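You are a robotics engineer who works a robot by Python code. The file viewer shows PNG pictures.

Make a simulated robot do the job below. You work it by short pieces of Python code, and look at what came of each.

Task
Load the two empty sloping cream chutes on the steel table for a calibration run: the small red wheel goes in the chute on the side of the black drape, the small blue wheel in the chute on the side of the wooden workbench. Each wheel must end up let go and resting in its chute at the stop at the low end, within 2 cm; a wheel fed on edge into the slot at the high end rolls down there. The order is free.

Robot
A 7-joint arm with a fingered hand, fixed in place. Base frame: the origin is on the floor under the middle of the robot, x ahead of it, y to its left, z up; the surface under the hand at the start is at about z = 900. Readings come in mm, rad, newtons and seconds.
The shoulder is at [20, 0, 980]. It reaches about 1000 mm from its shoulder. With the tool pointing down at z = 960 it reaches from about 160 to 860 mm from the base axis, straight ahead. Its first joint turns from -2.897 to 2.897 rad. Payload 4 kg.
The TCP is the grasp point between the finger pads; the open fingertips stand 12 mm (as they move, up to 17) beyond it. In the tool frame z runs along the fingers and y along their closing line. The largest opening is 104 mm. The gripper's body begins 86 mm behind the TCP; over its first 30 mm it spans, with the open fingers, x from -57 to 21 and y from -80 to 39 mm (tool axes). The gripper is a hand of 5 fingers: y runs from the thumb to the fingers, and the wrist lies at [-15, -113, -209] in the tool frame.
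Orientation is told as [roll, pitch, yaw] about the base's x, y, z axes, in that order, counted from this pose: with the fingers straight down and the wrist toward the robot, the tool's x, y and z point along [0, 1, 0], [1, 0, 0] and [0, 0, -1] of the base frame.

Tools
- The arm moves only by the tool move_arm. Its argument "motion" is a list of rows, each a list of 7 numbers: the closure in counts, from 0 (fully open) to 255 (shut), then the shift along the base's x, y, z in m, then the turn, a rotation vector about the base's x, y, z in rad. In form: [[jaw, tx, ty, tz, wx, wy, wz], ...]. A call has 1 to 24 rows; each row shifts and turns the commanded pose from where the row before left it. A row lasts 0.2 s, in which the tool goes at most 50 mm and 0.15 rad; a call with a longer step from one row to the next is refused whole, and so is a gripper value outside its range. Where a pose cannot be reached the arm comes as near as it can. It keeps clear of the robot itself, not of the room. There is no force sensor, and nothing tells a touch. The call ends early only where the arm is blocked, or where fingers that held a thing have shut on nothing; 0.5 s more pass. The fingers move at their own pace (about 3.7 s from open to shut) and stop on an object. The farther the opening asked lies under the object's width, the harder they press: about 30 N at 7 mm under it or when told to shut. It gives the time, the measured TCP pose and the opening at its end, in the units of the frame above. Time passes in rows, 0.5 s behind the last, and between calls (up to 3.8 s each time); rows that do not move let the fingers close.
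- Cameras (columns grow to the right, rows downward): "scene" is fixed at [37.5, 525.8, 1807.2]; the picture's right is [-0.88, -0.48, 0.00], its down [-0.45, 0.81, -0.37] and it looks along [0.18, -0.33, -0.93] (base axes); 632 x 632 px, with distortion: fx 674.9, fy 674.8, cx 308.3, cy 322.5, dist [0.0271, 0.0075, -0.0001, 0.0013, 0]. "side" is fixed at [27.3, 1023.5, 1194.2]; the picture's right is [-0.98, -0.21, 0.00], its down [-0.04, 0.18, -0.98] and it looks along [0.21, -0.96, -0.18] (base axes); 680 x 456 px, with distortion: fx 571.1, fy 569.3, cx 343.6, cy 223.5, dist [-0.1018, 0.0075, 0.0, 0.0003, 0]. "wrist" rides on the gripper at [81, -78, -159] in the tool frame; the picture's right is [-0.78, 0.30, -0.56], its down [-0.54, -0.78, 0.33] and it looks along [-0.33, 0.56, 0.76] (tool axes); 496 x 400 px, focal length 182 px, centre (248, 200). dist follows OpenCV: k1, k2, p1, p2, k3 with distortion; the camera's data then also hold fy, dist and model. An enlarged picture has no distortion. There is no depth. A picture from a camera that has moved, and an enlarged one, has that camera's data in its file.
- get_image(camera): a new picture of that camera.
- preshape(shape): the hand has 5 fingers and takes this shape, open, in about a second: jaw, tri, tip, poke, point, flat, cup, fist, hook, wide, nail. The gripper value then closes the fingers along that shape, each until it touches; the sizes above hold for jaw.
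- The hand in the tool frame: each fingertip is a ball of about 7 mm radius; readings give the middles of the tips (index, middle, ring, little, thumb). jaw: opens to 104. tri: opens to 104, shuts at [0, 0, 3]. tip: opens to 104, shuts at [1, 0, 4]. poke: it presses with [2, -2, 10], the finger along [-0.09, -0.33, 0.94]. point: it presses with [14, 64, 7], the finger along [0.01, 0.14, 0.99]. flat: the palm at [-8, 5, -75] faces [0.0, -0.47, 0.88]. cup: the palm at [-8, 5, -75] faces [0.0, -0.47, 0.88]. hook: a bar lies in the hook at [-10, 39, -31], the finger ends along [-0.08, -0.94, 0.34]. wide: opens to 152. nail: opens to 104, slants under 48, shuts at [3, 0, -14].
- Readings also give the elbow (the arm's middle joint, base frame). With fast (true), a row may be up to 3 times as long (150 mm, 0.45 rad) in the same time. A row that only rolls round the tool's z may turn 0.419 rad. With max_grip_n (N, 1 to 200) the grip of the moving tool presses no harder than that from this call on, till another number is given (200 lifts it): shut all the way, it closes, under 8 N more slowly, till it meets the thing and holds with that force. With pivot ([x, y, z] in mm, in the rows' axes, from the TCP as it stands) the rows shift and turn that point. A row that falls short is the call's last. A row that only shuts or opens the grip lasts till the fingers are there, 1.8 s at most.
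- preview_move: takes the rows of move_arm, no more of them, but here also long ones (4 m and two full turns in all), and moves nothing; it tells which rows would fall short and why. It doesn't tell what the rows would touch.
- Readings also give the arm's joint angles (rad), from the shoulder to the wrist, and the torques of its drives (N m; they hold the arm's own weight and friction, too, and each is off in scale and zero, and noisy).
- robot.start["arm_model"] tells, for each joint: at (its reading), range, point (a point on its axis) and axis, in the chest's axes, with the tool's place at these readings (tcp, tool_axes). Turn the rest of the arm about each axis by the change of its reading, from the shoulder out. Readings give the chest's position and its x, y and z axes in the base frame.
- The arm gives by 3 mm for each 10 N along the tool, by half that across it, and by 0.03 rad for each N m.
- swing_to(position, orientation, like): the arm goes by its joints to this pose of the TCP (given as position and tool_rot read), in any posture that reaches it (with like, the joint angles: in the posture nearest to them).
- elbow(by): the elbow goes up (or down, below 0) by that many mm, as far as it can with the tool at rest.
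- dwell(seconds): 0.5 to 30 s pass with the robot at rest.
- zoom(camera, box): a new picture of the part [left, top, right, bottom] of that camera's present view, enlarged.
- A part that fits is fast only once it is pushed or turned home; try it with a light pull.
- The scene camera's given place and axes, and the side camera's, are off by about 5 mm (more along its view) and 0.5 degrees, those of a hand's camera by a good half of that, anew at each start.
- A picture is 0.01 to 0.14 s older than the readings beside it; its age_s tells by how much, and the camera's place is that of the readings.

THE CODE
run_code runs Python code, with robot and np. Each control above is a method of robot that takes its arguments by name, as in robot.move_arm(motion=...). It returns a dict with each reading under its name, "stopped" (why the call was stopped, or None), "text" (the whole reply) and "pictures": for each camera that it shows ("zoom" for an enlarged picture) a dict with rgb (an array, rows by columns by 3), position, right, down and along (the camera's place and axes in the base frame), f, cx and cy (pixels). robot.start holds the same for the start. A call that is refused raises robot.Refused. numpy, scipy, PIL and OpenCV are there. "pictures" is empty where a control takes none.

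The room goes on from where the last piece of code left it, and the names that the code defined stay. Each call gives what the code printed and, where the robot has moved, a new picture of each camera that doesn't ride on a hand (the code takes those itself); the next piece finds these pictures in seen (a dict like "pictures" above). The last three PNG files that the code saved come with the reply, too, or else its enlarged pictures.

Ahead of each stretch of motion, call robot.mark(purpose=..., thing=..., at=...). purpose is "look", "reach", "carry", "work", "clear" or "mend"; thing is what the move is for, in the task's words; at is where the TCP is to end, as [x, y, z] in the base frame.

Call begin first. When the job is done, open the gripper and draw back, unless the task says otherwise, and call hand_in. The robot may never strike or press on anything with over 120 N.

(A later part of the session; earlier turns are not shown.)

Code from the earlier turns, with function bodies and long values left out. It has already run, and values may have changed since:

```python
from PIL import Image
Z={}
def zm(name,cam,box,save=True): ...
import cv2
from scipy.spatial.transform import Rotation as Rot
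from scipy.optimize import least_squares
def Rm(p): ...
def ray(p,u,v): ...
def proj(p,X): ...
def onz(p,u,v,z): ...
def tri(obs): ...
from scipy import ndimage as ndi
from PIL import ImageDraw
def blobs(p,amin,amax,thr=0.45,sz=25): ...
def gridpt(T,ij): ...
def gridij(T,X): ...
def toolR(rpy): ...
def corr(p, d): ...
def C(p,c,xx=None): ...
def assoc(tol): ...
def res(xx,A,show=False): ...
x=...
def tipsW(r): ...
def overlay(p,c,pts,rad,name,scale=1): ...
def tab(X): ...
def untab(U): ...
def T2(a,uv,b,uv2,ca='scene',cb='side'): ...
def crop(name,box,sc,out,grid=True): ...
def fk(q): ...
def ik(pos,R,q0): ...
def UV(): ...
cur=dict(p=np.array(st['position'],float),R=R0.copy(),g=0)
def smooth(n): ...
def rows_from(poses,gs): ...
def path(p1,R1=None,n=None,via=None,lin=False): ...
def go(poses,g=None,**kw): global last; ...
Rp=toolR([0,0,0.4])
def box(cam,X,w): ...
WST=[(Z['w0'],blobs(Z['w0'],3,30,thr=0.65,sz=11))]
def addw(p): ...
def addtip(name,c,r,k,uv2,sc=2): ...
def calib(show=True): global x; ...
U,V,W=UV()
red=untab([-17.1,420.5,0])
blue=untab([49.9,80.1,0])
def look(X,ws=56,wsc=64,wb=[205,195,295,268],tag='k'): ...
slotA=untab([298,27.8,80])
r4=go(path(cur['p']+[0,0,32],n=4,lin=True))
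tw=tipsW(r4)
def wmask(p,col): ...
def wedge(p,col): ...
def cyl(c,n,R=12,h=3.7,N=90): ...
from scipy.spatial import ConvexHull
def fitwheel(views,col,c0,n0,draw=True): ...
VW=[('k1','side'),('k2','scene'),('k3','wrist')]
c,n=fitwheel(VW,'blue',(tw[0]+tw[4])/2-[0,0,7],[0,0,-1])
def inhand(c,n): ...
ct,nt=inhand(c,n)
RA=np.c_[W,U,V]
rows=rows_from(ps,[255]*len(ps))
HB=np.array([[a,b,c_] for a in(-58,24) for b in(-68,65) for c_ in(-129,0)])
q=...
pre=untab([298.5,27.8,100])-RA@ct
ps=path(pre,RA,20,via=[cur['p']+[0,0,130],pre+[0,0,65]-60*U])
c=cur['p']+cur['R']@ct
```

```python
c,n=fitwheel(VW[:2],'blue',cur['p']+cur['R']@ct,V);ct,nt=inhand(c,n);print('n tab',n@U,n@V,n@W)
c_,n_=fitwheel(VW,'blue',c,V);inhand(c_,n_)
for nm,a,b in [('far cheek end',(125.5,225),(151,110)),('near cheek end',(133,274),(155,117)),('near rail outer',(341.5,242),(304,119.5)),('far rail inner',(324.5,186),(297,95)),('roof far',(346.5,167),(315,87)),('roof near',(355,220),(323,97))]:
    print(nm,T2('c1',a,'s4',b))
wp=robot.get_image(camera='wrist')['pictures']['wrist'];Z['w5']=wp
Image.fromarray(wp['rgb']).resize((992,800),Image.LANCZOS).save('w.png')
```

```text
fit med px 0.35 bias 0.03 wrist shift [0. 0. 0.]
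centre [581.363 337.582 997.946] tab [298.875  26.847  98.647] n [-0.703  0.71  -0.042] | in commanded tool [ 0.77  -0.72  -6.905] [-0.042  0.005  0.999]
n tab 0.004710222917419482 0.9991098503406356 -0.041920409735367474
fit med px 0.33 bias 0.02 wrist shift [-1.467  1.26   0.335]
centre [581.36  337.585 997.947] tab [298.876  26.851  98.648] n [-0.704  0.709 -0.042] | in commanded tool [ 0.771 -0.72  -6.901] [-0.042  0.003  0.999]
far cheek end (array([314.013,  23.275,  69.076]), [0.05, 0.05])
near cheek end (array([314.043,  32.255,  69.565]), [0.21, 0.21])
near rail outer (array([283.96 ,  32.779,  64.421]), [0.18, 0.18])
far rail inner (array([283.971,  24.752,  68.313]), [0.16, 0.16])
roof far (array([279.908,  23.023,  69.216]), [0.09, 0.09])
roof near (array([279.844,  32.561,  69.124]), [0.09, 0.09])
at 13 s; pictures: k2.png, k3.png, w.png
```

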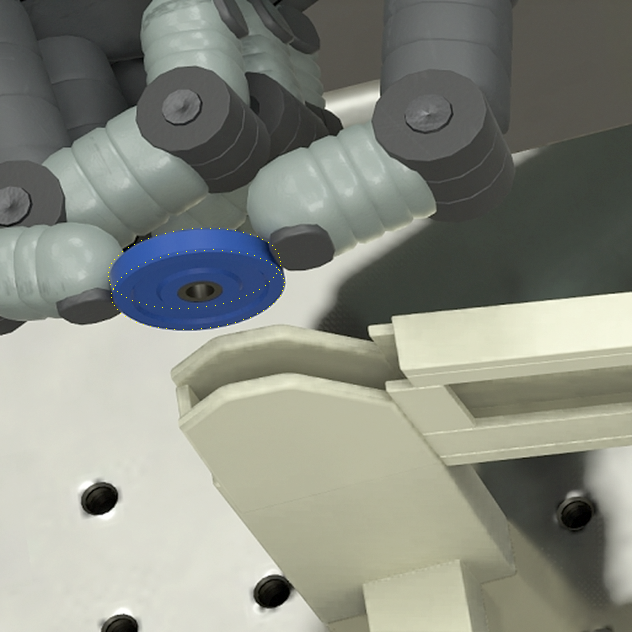

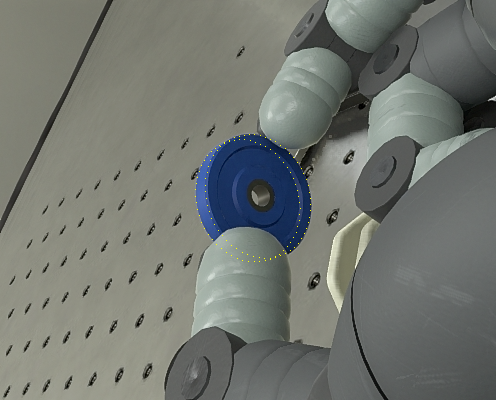

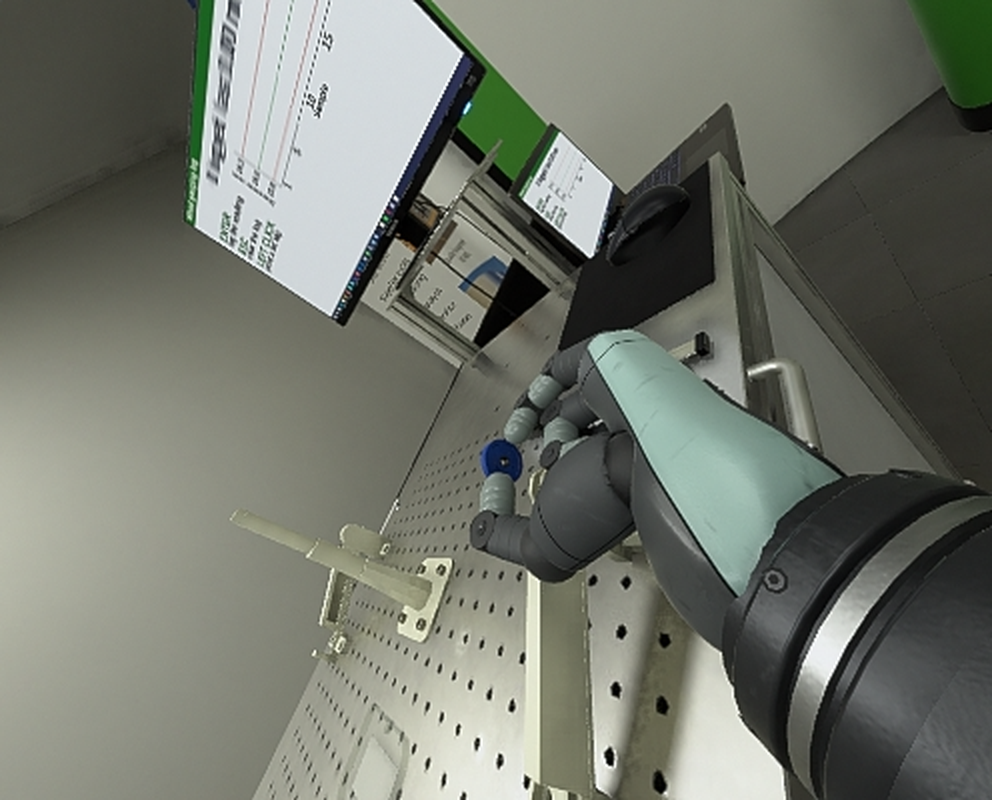

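```python
def align(n,nd):
    ax=np.cross(n,nd);return Rot.from_rotvec(ax/np.linalg.norm(ax)*np.arcsin(np.linalg.norm(ax))).as_matrix()
R1=align(n,V)@cur['R']
tgt=untab([298.5,27.8,79])-R1@ct
robot.mark(purpose='carry',thing='small blue wheel',at=[float(v) for v in tgt])
r6=go(path(tgt,R1,7,via=[tgt+[0,0,14],tgt+[0,0,6]]))
c=cur['p']+cur['R']@ct
look(c-[0,0,4],70,70)
c6,n6=fitwheel(VW,'blue',c,V);inhand(c6,n6);print('n tab',n6@U,n6@V,n6@W)
```

```text
t: 15.3
position: [576.6, 343.5, 978.5]
tool_rot: [1.611, -0.002, 0.786]
grip_width: 17.3
shape: nail
fingertips: [[3.0, 14.7, -13.1], [-9.0, -3.5, -56.9], [-24.3, -5.3, -64.0], [-37.3, -6.2, -69.5], [2.3, -18.2, -13.4]]
joint angles: [-2.786, -1.381, -1.944, 1.168, 0.539, 1.012, -0.307]
joint torques: [0.54, 27.09, 5.78, -1.36, 0.81, 0.44, 0.05]
elbow: [371.3, -130.3, 1052.3]
joints allow a turn about the tool's z of: [0.873, -0.349]
chest position: [-0.6, 0.3, 979.9]
chest axes: [[1.0, 0.0, 0.0], [0.0, 1.0, 0.0], [0.0, 0.0, 1.0]]
stopped None cmd [576.008 343.383 977.82 ] err [0.592 0.117 0.68 ] rot err [ 0.    -0.003 -0.004]
k1 8.95 times; it has an f, cx and cy of its own (455, 680, 3) 5111.7 2834.7 -229.1
k2 9.05 times; it has an f, cx and cy of its own (632, 632, 3) 6104.5 2779.3 898.1
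k3 5.48 times; it has an f, cx and cy of its own (400, 496, 3) 998.0 237.0 27.4
fit med px 0.38 bias -0.27 wrist shift [-2.001  2.808 -0.633]
centre [580.152 337.852 978.72 ] tab [298.21   27.893  79.42 ] n [-0.701  0.713 -0.013] | in commanded tool [ 1.185 -1.009 -6.793] [-0.055  0.013  0.998]
n tab 0.007981157931235253 0.9998863601187936 -0.012789369275569652
at 15 s; pictures: scene, side, k1.png, k2.png, k3.png
```

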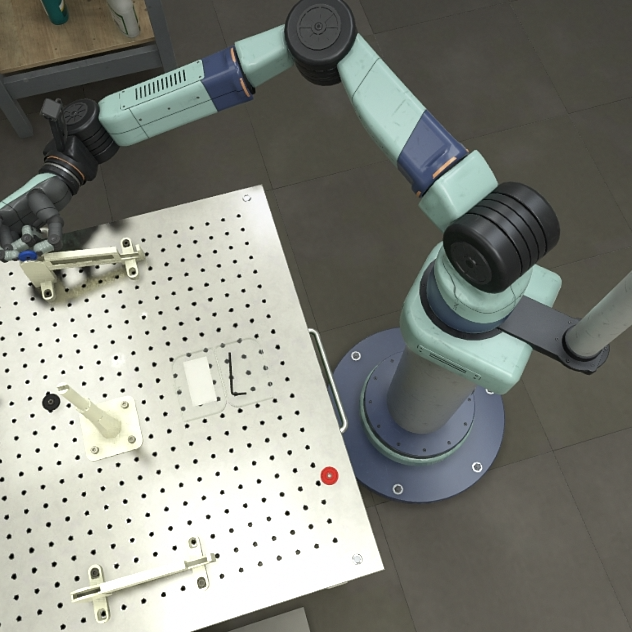

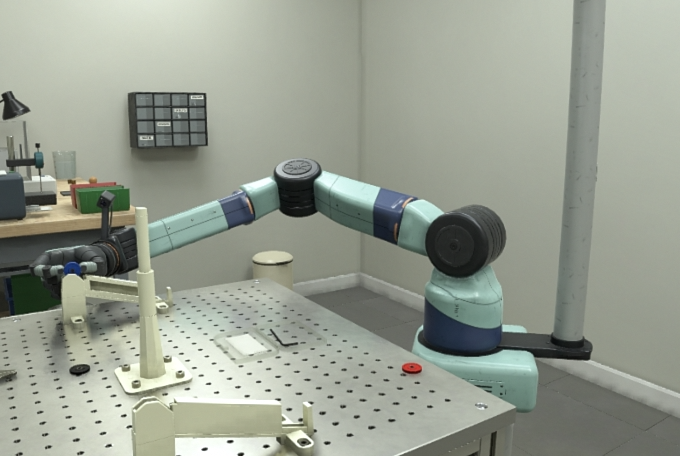

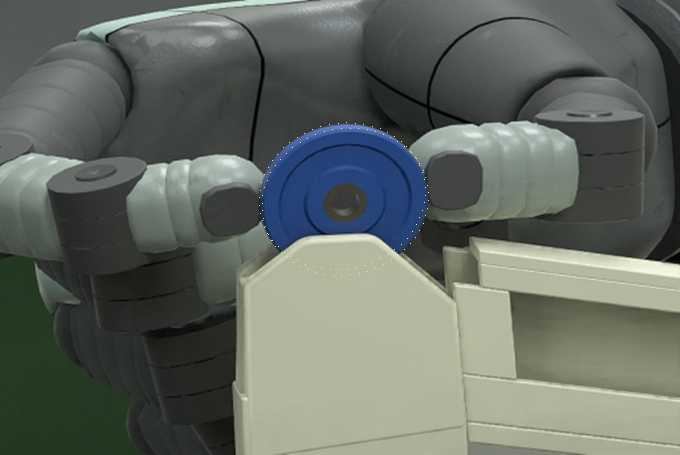

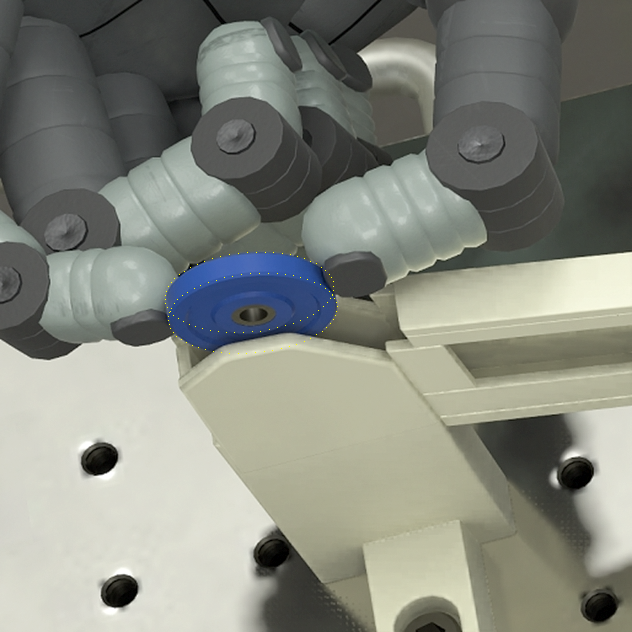

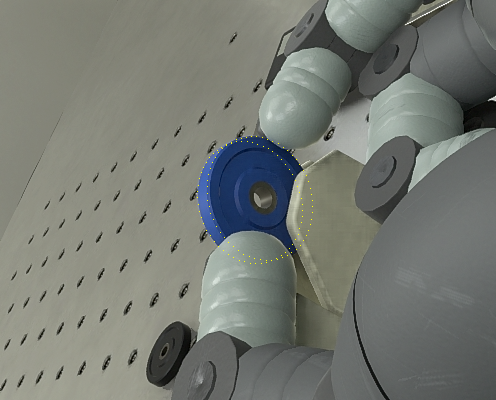

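```python
p1=cur['p']+[0,0,-1.8]
robot.mark(purpose='clear',thing='small blue wheel',at=[float(v) for v in p1])
r7=go([(p1,cur['R'])]*5,[255,255,172,172,172])
zm('k1','side',[50,250,185,340]);zm('k2','scene',[0,190,160,350])
```

```text
t: 17.0
position: [575.7, 342.4, 976.8]
tool_rot: [1.61, -0.002, 0.786]
grip_width: 34.0
shape: nail
fingertips: [[1.7, 25.7, -12.7], [-8.7, -3.0, -47.7], [-24.6, -6.6, -55.8], [-36.5, -7.9, -62.6], [1.1, -25.4, -14.8]]
joint angles: [-2.786, -1.384, -1.944, 1.168, 0.538, 1.011, -0.311]
joint torques: [0.85, 26.84, 5.86, -1.5, 0.8, 0.55, 0.08]
elbow: [369.9, -132.4, 1047.2]
joints allow a turn about the tool's z of: [0.873, -0.349]
chest position: [-0.6, 0.3, 979.9]
chest axes: [[1.0, 0.0, 0.0], [0.0, 1.0, 0.0], [0.0, 0.0, 1.0]]
stopped None cmd [576.008 343.383 976.02 ] err [-0.308 -0.983  0.78 ] rot err [-0.001 -0.003 -0.004]
k1 4.73 times; it has an f, cx and cy of its own (455, 680, 3) 2702.7 1436.8 -121.7
k2 3.96 times; it has an f, cx and cy of its own (632, 632, 3) 2670.5 1216.5 523.2
at 17 s; pictures: scene, side, k1.png, k2.png
```

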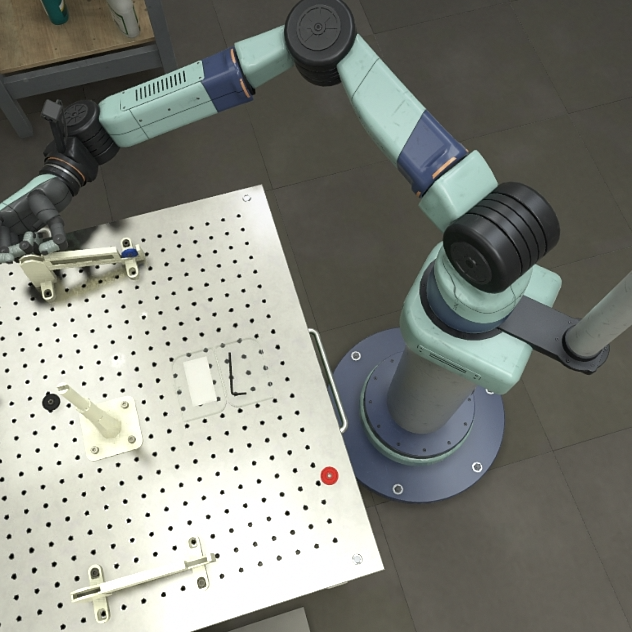

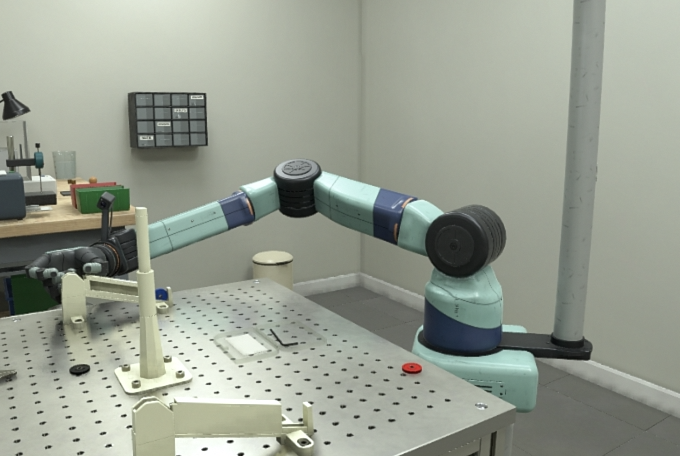

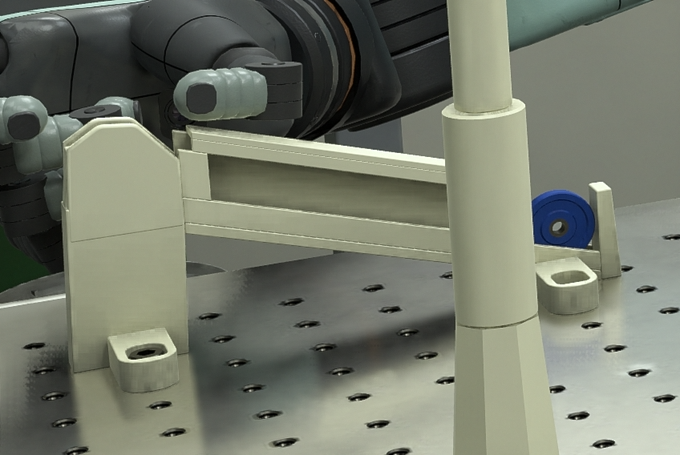

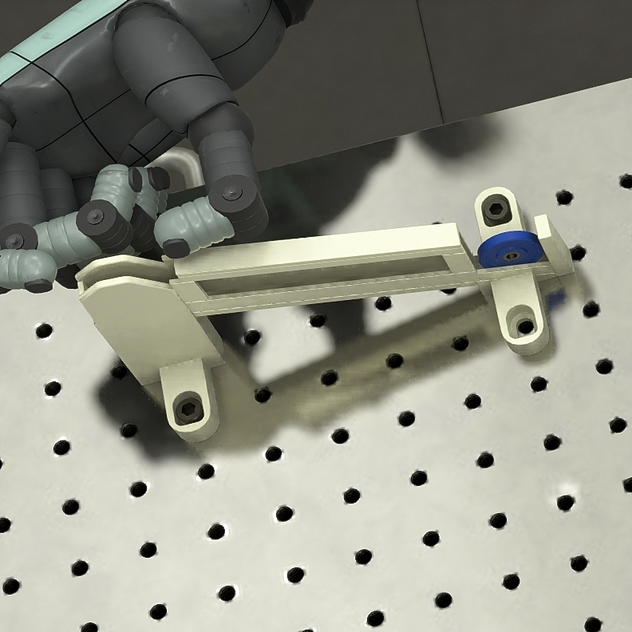

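```python
wp=robot.get_image(camera='wrist')['pictures']['wrist'];Z['w7']=wp
q_=C(Z['w5'],'wrist')
im=Image.fromarray(Z['w5']['rgb']).crop((130,160,270,370)).resize((700,1050),Image.BICUBIC);dr=ImageDraw.Draw(im)
for z in (-50,0,50,100):
  for u_ in (238,500,900):
    u,v=(proj(q_,untab([u_,690,z]))[0]-[130,160]+.5)*5;dr.ellipse([u-2,v-2,u+2,v+2],fill='red');dr.text((u-50,v),'%d,%d'%(u_,z),fill='red')
im.save('a.png');print(tab(q_['position']))
zm('b','wrist',[130,160,270,370])
Image.fromarray(Z['w1']['rgb']).resize((992,800),Image.LANCZOS).save('w.png')
```

```text
[ 216.109 -127.38   183.273]
b 1.90 times; it has an f, cx and cy of its own (400, 496, 3) 346.9 339.4 76.2
at 17 s; pictures: a.png, b.png, w.png
```

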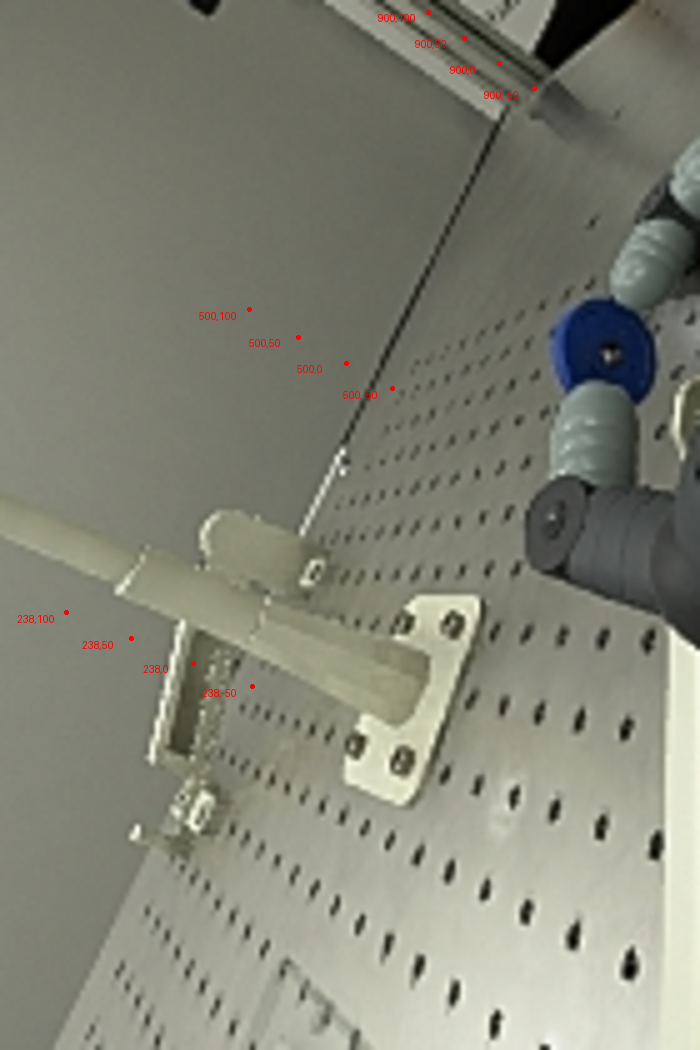

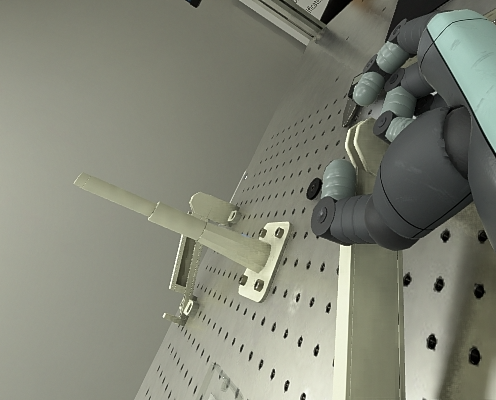

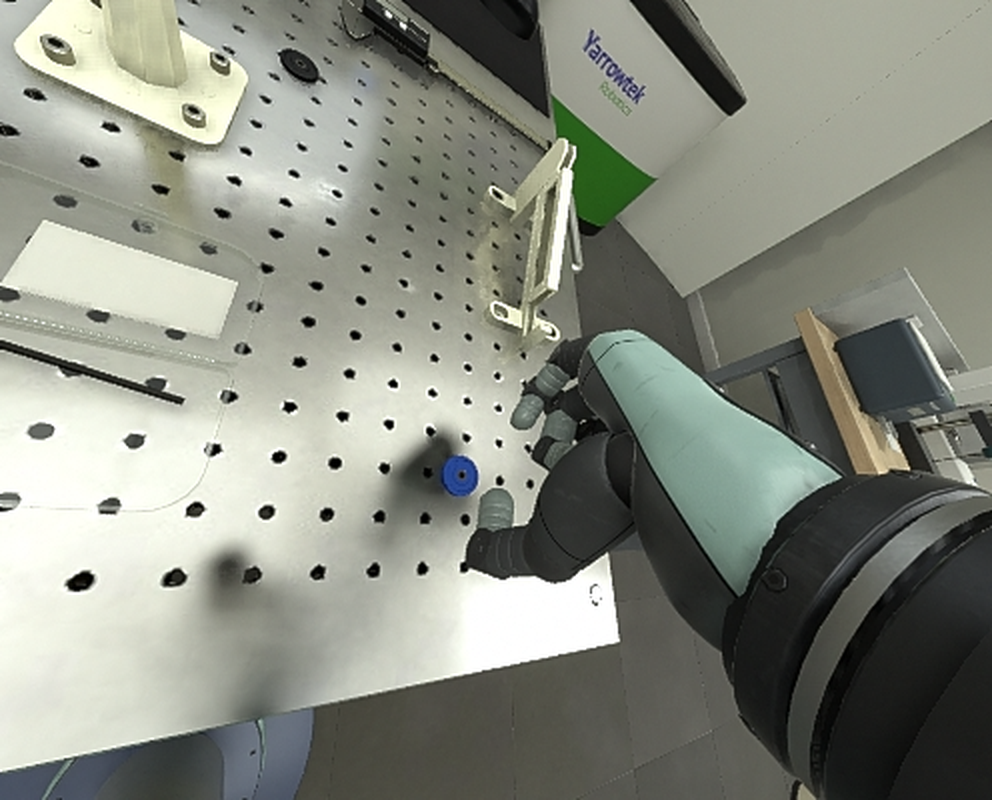

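```python
zm('b','wrist',[140,265,220,330])
def sim(ps,q,show=True):
    for p_,R_ in ps:
        q,e=ik(p_,R_,q);pts=fk(q)[2]
        if show: print(tab(p_).round(),q.round(2),round(e,1),'elb',tab(pts[3]).round(),'wr',tab(pts[5]).round(),'low',tab(p_+HB@R_.T)[:,2].min().round(),'cam',tab(p_+R_@[86,-86,-170]).round())
    return q
Rr=toolR([0,0,0.4])
pr=red+(np.array([368.024,197.321,0])-[blue[0],blue[1],0]);pr[2]=920
ps=path(pr,Rr,24,via=[untab([290,20,230]),untab([0,60,170]),untab([-17,410,150])])
rows=rows_from(ps,[168]*24);print(np.linalg.norm(np.array(rows)[:,1:4],axis=1).max(),np.linalg.norm(np.array(rows)[:,4:],axis=1).max())
print(robot.preview_move(motion=rows)['text'])
q=sim(ps,np.array(last['joint angles']))
sv=dict(cur);cur.update(p=pr,R=Rr);RB=np.c_[-W,U,-V]
preB=untab([298.5,475.85,100])-RB@ct
ps2=path(preB,RB,20,via=[pr+[0,0,130],preB+[0,0,50]-60*U]);print();q=sim(ps2,q);cur.update(sv)
```

```text
b 6.15 times; it has an f, cx and cy of its own (400, 496, 3) 1120.8 666.5 -400.0
0.041991108285058275 0.09086811446914163
every row is in reach
fingertips at the last pose, as now bent (base frame): [[102.0, 402.0, 934.0], [80.0, 380.0, 969.0], [83.0, 365.0, 977.0], [87.0, 354.0, 984.0], [56.0, 381.0, 936.0]]
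[298.  34.  87.] [-2.78 -1.35 -1.95  1.17  0.53  1.01 -0.29] 0.0 elb [-183. -152.  164.] wr [ 184. -175.   70.] low 27.0 cam [ 212. -137.  171.]
[295.  33. 100.] [-2.77 -1.3  -1.95  1.19  0.52  1.   -0.27] 0.0 elb [-189. -150.  181.] wr [ 179. -176.   92.] low 41.0 cam [ 209. -134.  192.]
[289.  33. 114.] [-2.75 -1.25 -1.96  1.21  0.51  0.98 -0.25] 0.0 elb [-198. -147.  201.] wr [ 171. -175.  117.] low 55.0 cam [ 202. -129.  214.]
[279.  33. 129.] [-2.72 -1.18 -1.96  1.25  0.5   0.96 -0.23] 0.0 elb [-211. -143.  225.] wr [ 159. -173.  144.] low 69.0 cam [ 191. -122.  238.]
[265.  36. 142.] [-2.68 -1.11 -1.95  1.31  0.49  0.94 -0.22] 0.0 elb [-227. -136.  250.] wr [ 143. -167.  171.] low 82.0 cam [ 177. -111.  262.]
[246.  41. 153.] [-2.63 -1.03 -1.94  1.38  0.48  0.92 -0.2 ] 0.0 elb [-248. -127.  278.] wr [ 122. -158.  198.] low 94.0 cam [158. -96. 284.]
[223.  50. 162.] [-2.57 -0.93 -1.93  1.47  0.47  0.88 -0.2 ] 0.0 elb [-272. -113.  306.] wr [  98. -144.  223.] low 104.0 cam [136. -76. 304.]
[198.  62. 168.] [-2.49 -0.84 -1.89  1.57  0.47  0.85 -0.2 ] 0.0 elb [-298.  -94.  335.] wr [  70. -124.  246.] low 111.0 cam [110. -50. 321.]
[170.  80. 172.] [-2.4  -0.73 -1.84  1.68  0.48  0.81 -0.2 ] 0.0 elb [-325.  -67.  364.] wr [ 41. -97. 267.] low 116.0 cam [ 83. -19. 334.]
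[141. 101. 172.] [-2.29 -0.61 -1.75  1.79  0.5   0.77 -0.2 ] 0.0 elb [-352.  -33.  391.] wr [ 11. -64. 284.] low 119.0 cam [ 56.  19. 344.]
[113. 128. 170.] [-2.13 -0.5  -1.61  1.91  0.52  0.73 -0.2 ] 0.0 elb [-378.    8.  414.] wr [-18. -25. 297.] low 119.0 cam [ 29.  62. 349.]
[ 86. 158. 165.] [-1.91 -0.42 -1.36  2.02  0.49  0.68 -0.14] 0.0 elb [-405.   44.  427.] wr [-45.  19. 308.] low 118.0 cam [  4. 110. 351.]
[ 62. 192. 158.] [-1.68 -0.41 -1.05  2.11  0.38  0.62  0.01] 0.0 elb [-431.   68.  429.] wr [-69.  68. 314.] low 115.0 cam [-17. 161. 349.]
[ 40. 227. 149.] [-1.5  -0.41 -0.75  2.19  0.24  0.57  0.22] 0.0 elb [-451.   87.  430.] wr [-89. 119. 318.] low 110.0 cam [-36. 214. 343.]
[ 23. 262. 138.] [-1.35 -0.4  -0.47  2.24  0.09  0.54  0.46] 0.0 elb [-462.  106.  431.] wr [-105.  172.  318.] low 104.0 cam [-50. 268. 334.]
[  9. 297. 126.] [-1.23 -0.38 -0.21  2.26 -0.07  0.54  0.72] 0.0 elb [-464.  125.  433.] wr [-117.  223.  314.] low 96.0 cam [-60. 319. 322.]
[ -1. 328. 113.] [-1.15 -0.35  0.02  2.27 -0.22  0.56  0.97] 0.0 elb [-457.  140.  438.] wr [-125.  271.  308.] low 88.0 cam [-67. 367. 307.]
[ -8. 355.  99.] [-1.1  -0.29  0.2   2.25 -0.37  0.61  1.2 ] 0.0 elb [-441.  152.  445.] wr [-130.  315.  299.] low 78.0 cam [-71. 409. 291.]
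[-13. 378.  84.] [-1.08 -0.22  0.34  2.23 -0.51  0.67  1.4 ] 0.0 elb [-417.  161.  451.] wr [-133.  353.  288.] low 68.0 cam [-72. 446. 272.]
[-15. 395.  69.] [-1.1  -0.14  0.43  2.2  -0.63  0.74  1.56] 0.0 elb [-389.  169.  457.] wr [-133.  384.  276.] low 57.0 cam [-72. 475. 254.]
[-17. 407.  55.] [-1.12 -0.07  0.48  2.17 -0.72  0.81  1.67] 0.0 elb [-361.  177.  460.] wr [-133.  409.  263.] low 47.0 cam [-70. 498. 235.]
[-18. 414.  41.] [-1.15  0.    0.5   2.15 -0.79  0.87  1.75] 0.0 elb [-336.  186.  461.] wr [-132.  427.  250.] low 37.0 cam [-69. 514. 218.]
[-18. 418.  30.] [-1.17  0.06  0.52  2.14 -0.84  0.91  1.81] 0.0 elb [-317.  194.  460.] wr [-130.  440.  239.] low 28.0 cam [-67. 524. 203.]
[-18. 419.  21.] [-1.19  0.1   0.52  2.14 -0.87  0.94  1.84] 0.0 elb [-304.  200.  459.] wr [-129.  447.  230.] low 21.0 cam [-66. 531. 191.]

[-18. 419.  29.] [-1.19  0.1   0.53  2.11 -0.86  0.99  1.8 ] 0.0 elb [-304.  200.  459.] wr [-127.  454.  238.] low 28.0 cam [-65. 536. 196.]
[-16. 419.  40.] [-1.2   0.1   0.53  2.07 -0.85  1.05  1.75] 0.0 elb [-301.  201.  459.] wr [-124.  463.  248.] low 37.0 cam [-63. 544. 201.]
[-12. 420.  53.] [-1.21  0.12  0.54  2.02 -0.85  1.13  1.68] 0.0 elb [-296.  204.  458.] wr [-118.  475.  260.] low 48.0 cam [-58. 554. 207.]
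[ -5. 421.  67.] [-1.22  0.15  0.54  1.95 -0.86  1.22  1.62] 0.0 elb [-286.  209.  456.] wr [-109.  490.  270.] low 60.0 cam [-51. 565. 212.]
[  6. 424.  81.] [-1.23  0.19  0.54  1.88 -0.88  1.31  1.55] 0.0 elb [-271.  217.  453.] wr [-96. 506. 280.] low 71.0 cam [-40. 578. 214.]
[ 22. 426.  94.] [-1.25  0.25  0.53  1.8  -0.92  1.4   1.47] 0.0 elb [-253.  228.  449.] wr [-79. 525. 287.] low 81.0 cam [-25. 591. 214.]
[ 41. 430. 106.] [-1.27  0.32  0.52  1.7  -0.97  1.49  1.39] 0.0 elb [-231.  241.  441.] wr [-58. 544. 290.] low 90.0 cam [ -7. 604. 211.]
[ 64. 434. 116.] [-1.3   0.4   0.5   1.6  -1.04  1.57  1.29] 0.0 elb [-209.  258.  431.] wr [-34. 564. 290.] low 97.0 cam [ 15. 617. 204.]
[ 90. 439. 123.] [-1.32  0.48  0.47  1.5  -1.11  1.64  1.19] 0.0 elb [-186.  276.  418.] wr [ -7. 584. 286.] low 103.0 cam [ 38. 629. 194.]
[118. 444. 128.] [-1.35  0.57  0.44  1.39 -1.18  1.69  1.08] 0.0 elb [-165.  295.  401.] wr [ 21. 603. 277.] low 106.0 cam [ 64. 639. 181.]
[147. 449. 131.] [-1.38  0.65  0.4   1.28 -1.26  1.74  0.97] 0.0 elb [-146.  316.  382.] wr [ 49. 620. 265.] low 107.0 cam [ 90. 647. 164.]
[175. 454. 132.] [-1.41  0.74  0.36  1.17 -1.33  1.76  0.85] 0.0 elb [-128.  335.  361.] wr [ 76. 636. 250.] low 107.0 cam [114. 653. 146.]
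[202. 458. 130.] [-1.43  0.83  0.32  1.06 -1.4   1.77  0.74] 0.0 elb [-114.  354.  338.] wr [102. 649. 232.] low 104.0 cam [137. 657. 126.]
[226. 461. 127.] [-1.45  0.91  0.28  0.96 -1.46  1.78  0.63] 0.0 elb [-101.  371.  314.] wr [124. 659. 213.] low 101.0 cam [158. 658. 106.]
[247. 464. 123.] [-1.47  0.98  0.25  0.87 -1.51  1.77  0.54] 0.0 elb [-92. 385. 291.] wr [143. 667. 193.] low 97.0 cam [175. 657.  86.]
[264. 466. 118.] [-1.48  1.05  0.22  0.79 -1.56  1.76  0.45] 0.0 elb [-84. 396. 270.] wr [158. 673. 173.] low 92.0 cam [189. 654.  67.]
[278. 468. 113.] [-1.49  1.1   0.19  0.74 -1.59  1.75  0.39] 0.0 elb [-78. 404. 252.] wr [170. 676. 155.] low 88.0 cam [199. 651.  50.]
[288. 469. 108.] [-1.49  1.15  0.17  0.7  -1.62  1.73  0.34] 0.0 elb [-74. 410. 237.] wr [178. 678. 139.] low 83.0 cam [206. 646.  35.]
[295. 469. 104.] [-1.49  1.18  0.15  0.67 -1.64  1.72  0.3 ] 0.0 elb [-71. 414. 227.] wr [183. 678. 126.] low 80.0 cam [211. 642.  23.]
[299. 469. 101.] [-1.5   1.2   0.14  0.66 -1.66  1.72  0.28] 0.0 elb [-69. 416. 220.] wr [186. 678. 116.] low 77.0 cam [213. 639.  15.]
at 17 s; pictures: scene, side, b.png
```

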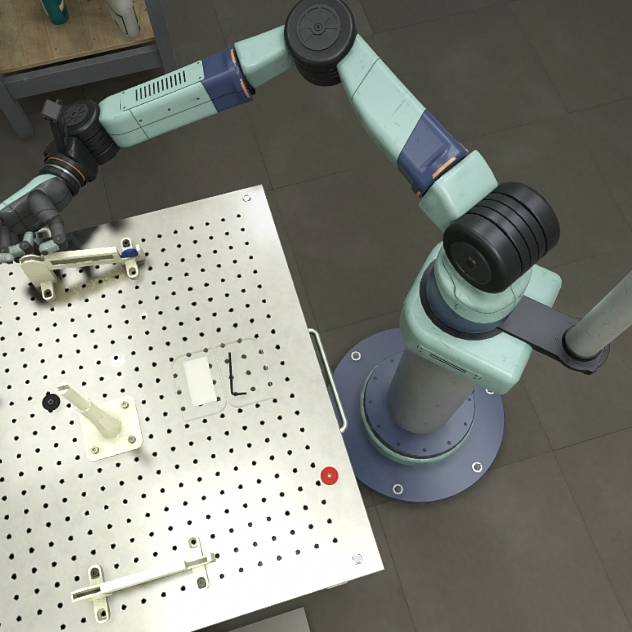

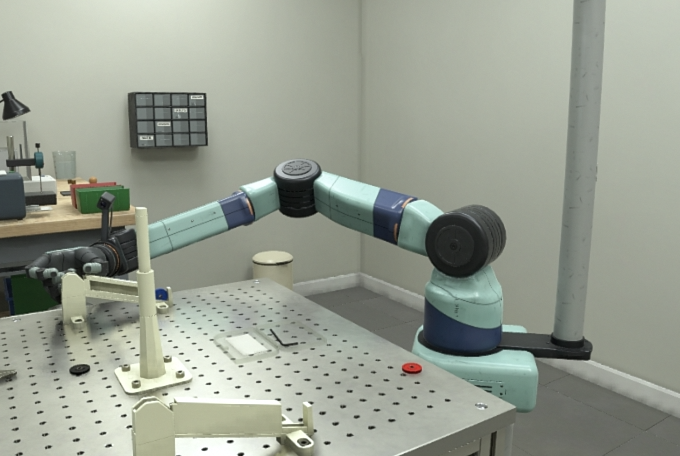

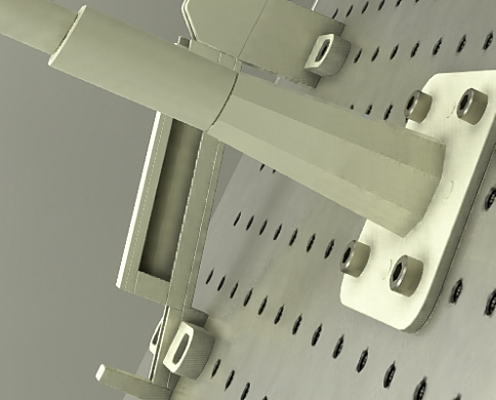

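```python
Rr=toolR([0,0,x[3]])
zm('r0','scene',box('scene',red,60),False)
cr,_=fitwheel([('r0','scene'),('s3','side')],'red',red+[0,0,2],[0,0,1],False);print(tab(cr))
off=Rp.T@(np.array([368.3,197.8,0])-[blue[0],blue[1],0]);print(off)
pr=red+Rr@(off+[-0.4,0.3,0]);pr[2]=914
ps=path(pr,Rr,24,via=[untab([290,20,230]),untab([0,60,170]),untab([-17,410,150])])
print(robot.preview_move(motion=rows_from(ps,[168]*24))['text'])
robot.mark(purpose='reach',thing='small red wheel',at=[float(pr[0]),float(pr[1]),893.])
r8=go(ps,172)
tw=tipsW(r8);look(red+[0,0,15],90,90)
Z['w8']=robot.get_image(camera='wrist')['pictures']['wrist']
```

```text
r0 10.53 times; it has an f, cx and cy of its own (632, 632, 3) 7108.1 94.4 -1300.6
fit med px 0.33 bias -0.58 wrist shift [0. 0. 0.]
[-17.156 420.029   1.538]
[-1.644  0.075  0.   ]
every row is in reach
fingertips at the last pose, as now bent (base frame): [[97.0, 410.0, 928.0], [84.0, 382.0, 962.0], [94.0, 369.0, 970.0], [101.0, 360.0, 977.0], [62.0, 374.0, 929.0]]
t: 22.3
position: [80.1, 390.9, 915.2]
tool_rot: [0.002, -0.003, 0.784]
grip_width: 33.9
shape: nail
fingertips: [[1.7, 25.7, -12.7], [-8.7, -3.0, -47.7], [-24.6, -6.6, -55.8], [-35.9, -8.3, -61.9], [1.1, -25.4, -14.8]]
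joint angles: [-0.944, 0.009, 0.66, 2.236, -0.885, 0.614, 1.491]
joint torques: [0.55, -4.74, 0.27, -5.2, -0.57, -0.12, 0.15]
elbow: [19.9, 1.0, 1363.5]
joints allow a turn about the tool's z of: [3.142, -0.349]
chest position: [-0.6, 0.3, 979.9]
chest axes: [[1.0, 0.0, 0.0], [0.0, 1.0, 0.0], [0.0, 0.0, 1.0]]
stopped None cmd [ 81.315 391.56  914.   ] err [-1.215 -0.66   1.2  ] rot err [ 0.004 -0.001 -0.001]
k1 7.31 times; it has an f, cx and cy of its own (455, 680, 3) 4177.2 -168.9 -769.8
k2 7.03 times; it has an f, cx and cy of its own (632, 632, 3) 4743.0 166.0 -749.9
k3 5.48 times; it has an f, cx and cy of its own (400, 496, 3) 998.0 237.0 27.4
at 22 s; pictures: scene, side, k1.png, k2.png, k3.png
```

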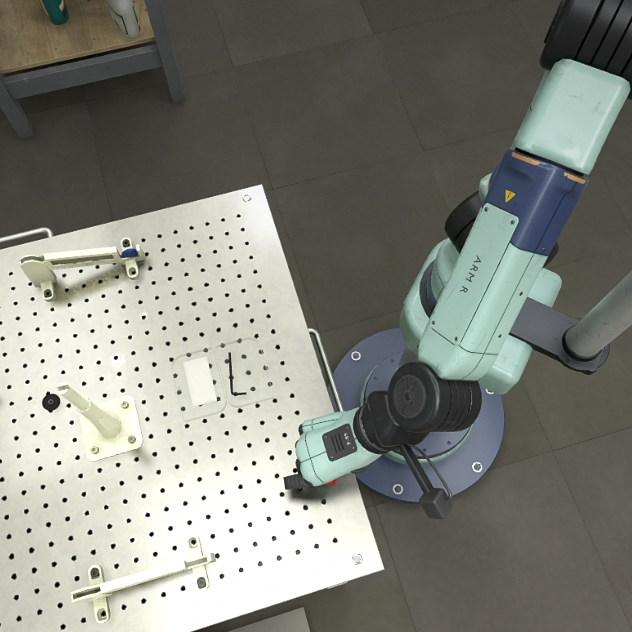

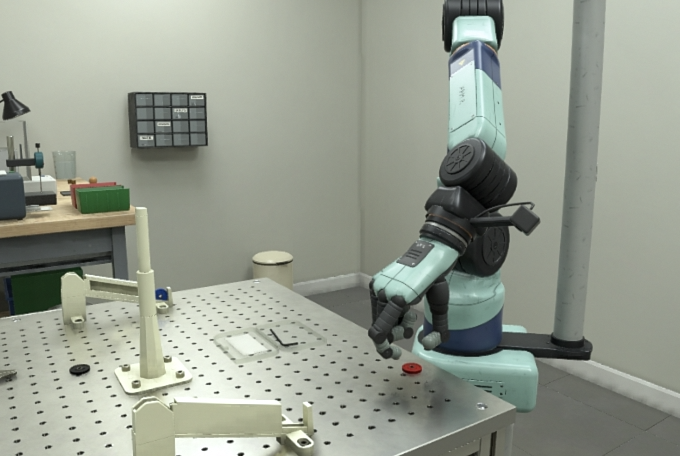

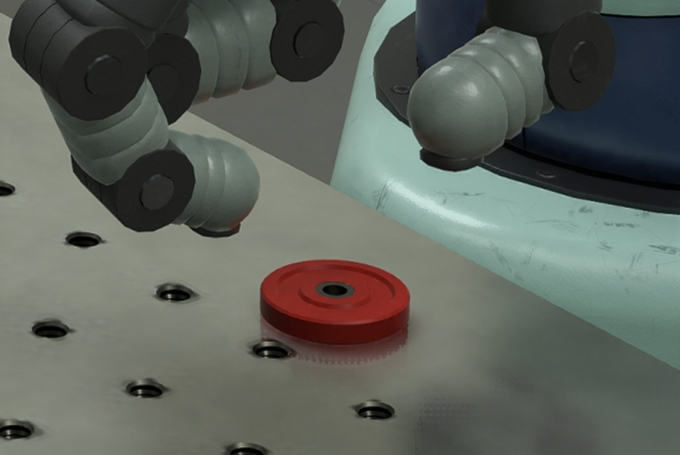

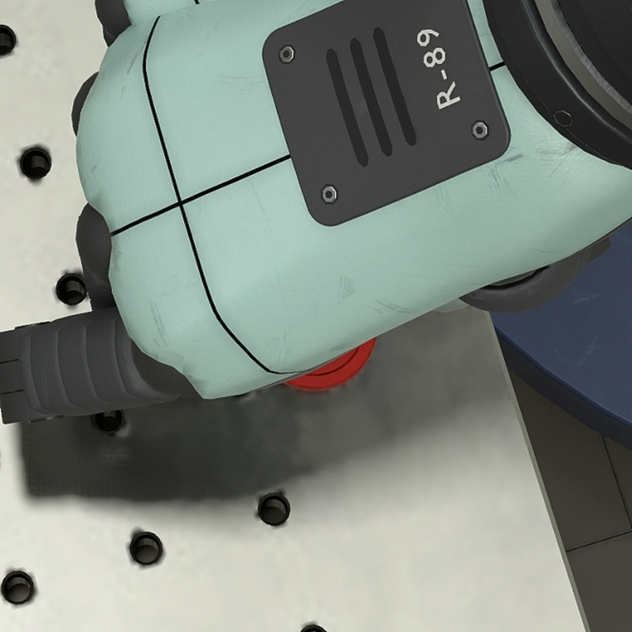

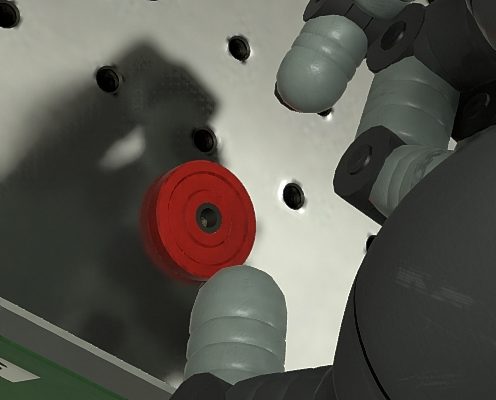

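```python
def pnp(p,B=None):
    B=blobs(p,3,90,thr=0.6,sz=17)[:,:2] if B is None else B[:,:2];q0=C(p,'wrist');d=np.zeros(6)
    for tol in (0.3,0.1,0.05):
        q=corr(q0,d);ij=gridij(x[:4],np.array([onz(q,u,v,x[2]) for u,v in B]));r=np.round(ij)
        ok=(r>=0).all(1)&(r<=20).all(1)&(np.abs(ij-r)<tol).all(1)
        s=least_squares(lambda d:(proj(corr(q0,d),gridpt(x[:4],r[ok]))-B[ok]).ravel(),d,loss='soft_l1',f_scale=0.3,x_scale='jac');d=s.x
    print('pnp',ok.sum(),s.fun.std().round(2),d*[1,1,1,57.3,57.3,57.3]);return corr(q0,d),d
qb,db=pnp(*WST[2]);qr,dr_=pnp(Z['w8'])
# tips of the good blue grasp, in camera axes
red=untab([-17.15,420.1,0])
for nm,q,d,wh,R_,pix in (('blue',qb,db,blue,Rp,None),('red',qr,dr_,red,Rr,(208,217))):
    print(nm,'wheel in cam',Rm(q)@(wh-q['position']))
want=qr['position']+Rm(qr).T@(Rm(qb)@(blue-qb['position']));print('shift needed (tool axes)',Rr.T@(red-want))
qz=corr(C(Z['k3'],'wrist'),dr_);print(tab(onz(qz,208,217,x[2]+3.6)))
for a,b in [((213,184),(313,77)),((457,104),(239,314))]:
    X,e=tri([(C(Z['k1'],'side'),*a),(qz,*b)]);print(X,e,Rr.T@(X-red))
print(Rr.T@(tw[0]-red),Rr.T@(tw[4]-red))
Image.fromarray(Z['w8']['rgb']).resize((992,800),Image.LANCZOS).save('w.png')
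```

```text
pnp 84 0.28 [-0.1   -1.13   0.957  0.037  0.045 -0.013]
pnp 47 0.15 [-1.041 -1.184  2.056  0.057  0.132 -0.077]
blue wheel in cam [  2.709  31.271 190.14 ]
red wheel in cam [ -8.646  39.444 205.602]
shift needed (tool axes) [-0.74  -1.057 20.811]
[-17.016 419.21    3.6  ]
[ 98.127 410.681 927.583] [0.4, 0.4] [  0.     25.832 -28.283]
[ 61.99  375.182 929.341] [0.18, 0.18] [  0.427 -24.822 -30.041]
[  0.398  24.763 -28.681] [ -0.158 -26.344 -30.626]
at 22 s; pictures: w.png
```

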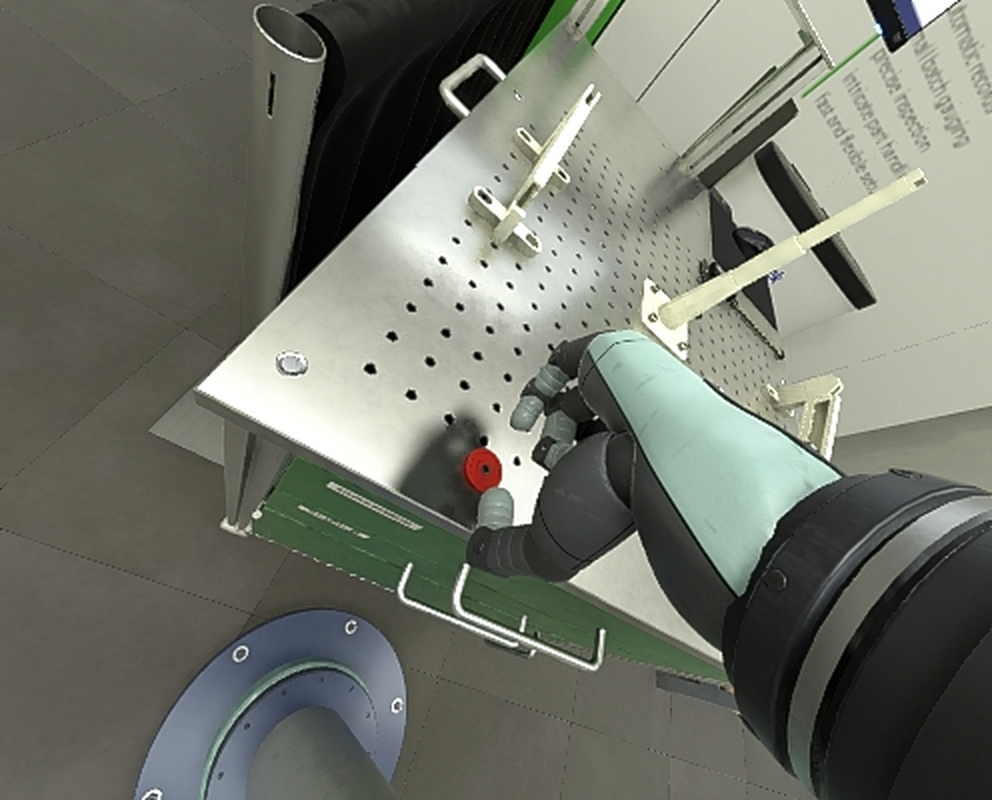

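```python
o,d=ray(qr,144.5,16.5)
for z in (0,-20,-30,-40): print('pole top if z',z,tab(onz(qr,144.5,16.5,x[2]+z)))
tgt=cur['p']+Rr@np.array([-0.7,-0.8,20.6])
robot.mark(purpose='reach',thing='small red wheel',at=[float(v) for v in tgt])
r9=go(path(tgt,Rr,5,via=[tgt+[0,0,7]]))
look(red+[0,0,6],80,80)
Z['w9']=robot.get_image(camera='wrist')['pictures']['wrist']
qr,dr_=pnp(Z['w9']);want=qr['position']+Rm(qr).T@(Rm(qb)@(blue-qb['position']));print('shift needed (tool axes)',Rr.T@(red-want))
```

```text
pole top if z 0 [177.557 654.963   0.   ]
pole top if z -20 [209.28  672.368 -20.   ]
pole top if z -30 [225.141 681.07  -30.   ]
pole top if z -40 [241.002 689.773 -40.   ]
t: 23.6
position: [81.1, 390.3, 895.8]
tool_rot: [0.002, -0.003, 0.784]
grip_width: 33.9
shape: nail
fingertips: [[1.7, 25.7, -12.7], [-8.7, -3.0, -47.7], [-24.6, -6.6, -55.8], [-35.9, -8.3, -61.9], [1.1, -25.4, -14.8]]
joint angles: [-0.958, 0.061, 0.66, 2.262, -1.009, 0.599, 1.621]
joint torques: [0.84, -5.6, 0.19, -4.87, -0.58, -0.02, 0.17]
elbow: [33.5, 18.5, 1359.6]
joints allow a turn about the tool's z of: [3.142, -0.349]
chest position: [-0.6, 0.3, 979.9]
chest axes: [[1.0, 0.0, 0.0], [0.0, 1.0, 0.0], [0.0, 0.0, 1.0]]
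stopped None cmd [ 81.243 390.5   893.4  ] err [-0.143 -0.2    2.4  ] rot err [ 0.004 -0.001 -0.001]
k1 8.22 times; it has an f, cx and cy of its own (455, 680, 3) 4693.6 -228.6 -950.7
k2 7.91 times; it has an f, cx and cy of its own (632, 632, 3) 5338.3 148.9 -890.1
k3 5.48 times; it has an f, cx and cy of its own (400, 496, 3) 998.0 237.0 27.4
pnp 40 0.18 [ 0.75  -1.007  1.814  0.01  -0.014 -0.12 ]
shift needed (tool axes) [-0.376 -0.152  0.178]
at 24 s; pictures: scene, side, k1.png, k2.png, k3.png
```

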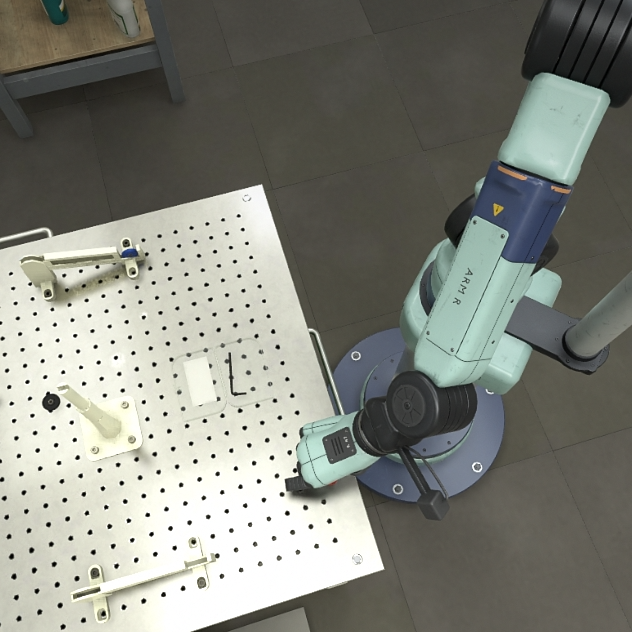

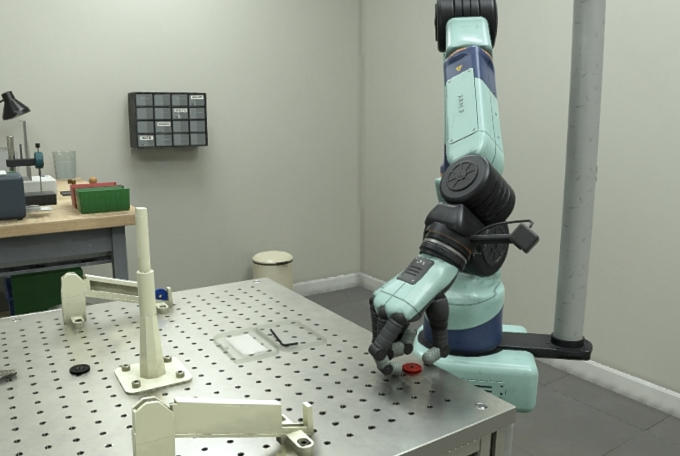

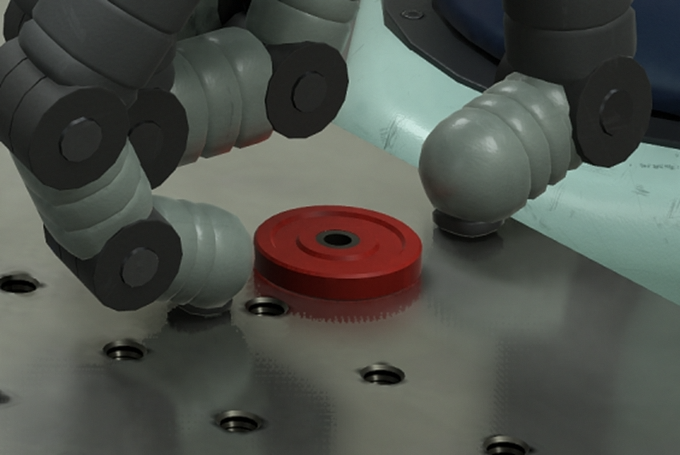

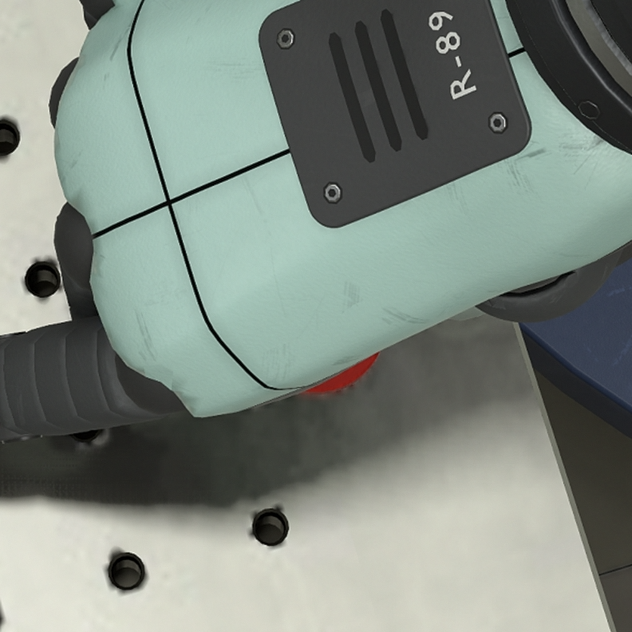

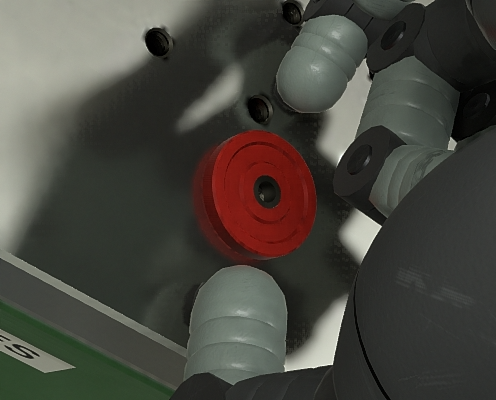

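```python
p1=cur['p']+[0,0,-0.8]
r10=go([(p1,Rr)]*5,[172,255,255,255,255],max_grip_n=5)
zm('k0','wrist',[205,195,295,268])
if 15.5<r10['grip_width']<21:
    robot.mark(purpose='carry',thing='small red wheel',at=[float(v) for v in untab([299,469,80])])
    r11=go(path(cur['p']+[0,0,32],n=4,lin=True))
tw=tipsW(last);m=(tw[0]+tw[4])/2-[0,0,3]
zm('k1','side',box('side',m,80));zm('k3','wrist',[205,195,295,268])
```

```text
t: 25.5
position: [81.0, 390.1, 895.7]
tool_rot: [0.002, -0.003, 0.784]
grip_width: 18.0
shape: nail
fingertips: [[3.1, 16.5, -12.6], [-9.2, -3.8, -55.1], [-24.7, -7.2, -62.9], [-35.2, -7.6, -67.4], [3.6, -18.2, -15.0]]
joint angles: [-0.958, 0.063, 0.66, 2.264, -1.011, 0.599, 1.623]
joint torques: [1.0, -5.0, 0.19, -4.41, -0.44, -0.03, 0.12]
elbow: [33.0, 20.4, 1358.6]
joints allow a turn about the tool's z of: [3.142, -0.349]
chest position: [-0.6, 0.2, 979.9]
chest axes: [[1.0, 0.0, 0.0], [0.0, 1.0, 0.0001], [0.0, -0.0001, 1.0]]
stopped None cmd [ 81.243 390.5   892.6  ] err [-0.243 -0.4    3.1  ] rot err [ 0.004 -0.001 -0.001]
k0 5.48 times; it has an f, cx and cy of its own (400, 496, 3) 998.0 237.0 27.4
t: 26.7
position: [80.6, 389.8, 925.1]
tool_rot: [0.002, -0.003, 0.784]
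grip_width: 17.2
shape: nail
fingertips: [[3.1, 16.5, -12.6], [-8.5, -3.2, -57.1], [-25.1, -5.5, -64.5], [-36.8, -6.1, -68.1], [3.6, -18.2, -15.0]]
joint angles: [-0.939, -0.021, 0.66, 2.225, -0.826, 0.623, 1.429]
joint torques: [1.22, -5.02, -0.17, -5.52, -0.48, -0.05, 0.12]
elbow: [14.7, -7.8, 1357.6]
joints allow a turn about the tool's z of: [3.142, -0.349]
chest position: [-0.6, 0.3, 979.9]
chest axes: [[1.0, 0.0, 0.0], [0.0, 1.0, 0.0], [0.0, 0.0, 1.0]]
stopped None cmd [ 81.243 390.5   924.6  ] err [-0.643 -0.7    0.5  ] rot err [ 0.004 -0.001 -0.001]
k1 8.28 times; it has an f, cx and cy of its own (455, 680, 3) 4731.1 -254.1 -755.3
k3 5.48 times; it has an f, cx and cy of its own (400, 496, 3) 998.0 237.0 27.4
at 27 s; pictures: scene, side, k0.png, k1.png, k3.png
```

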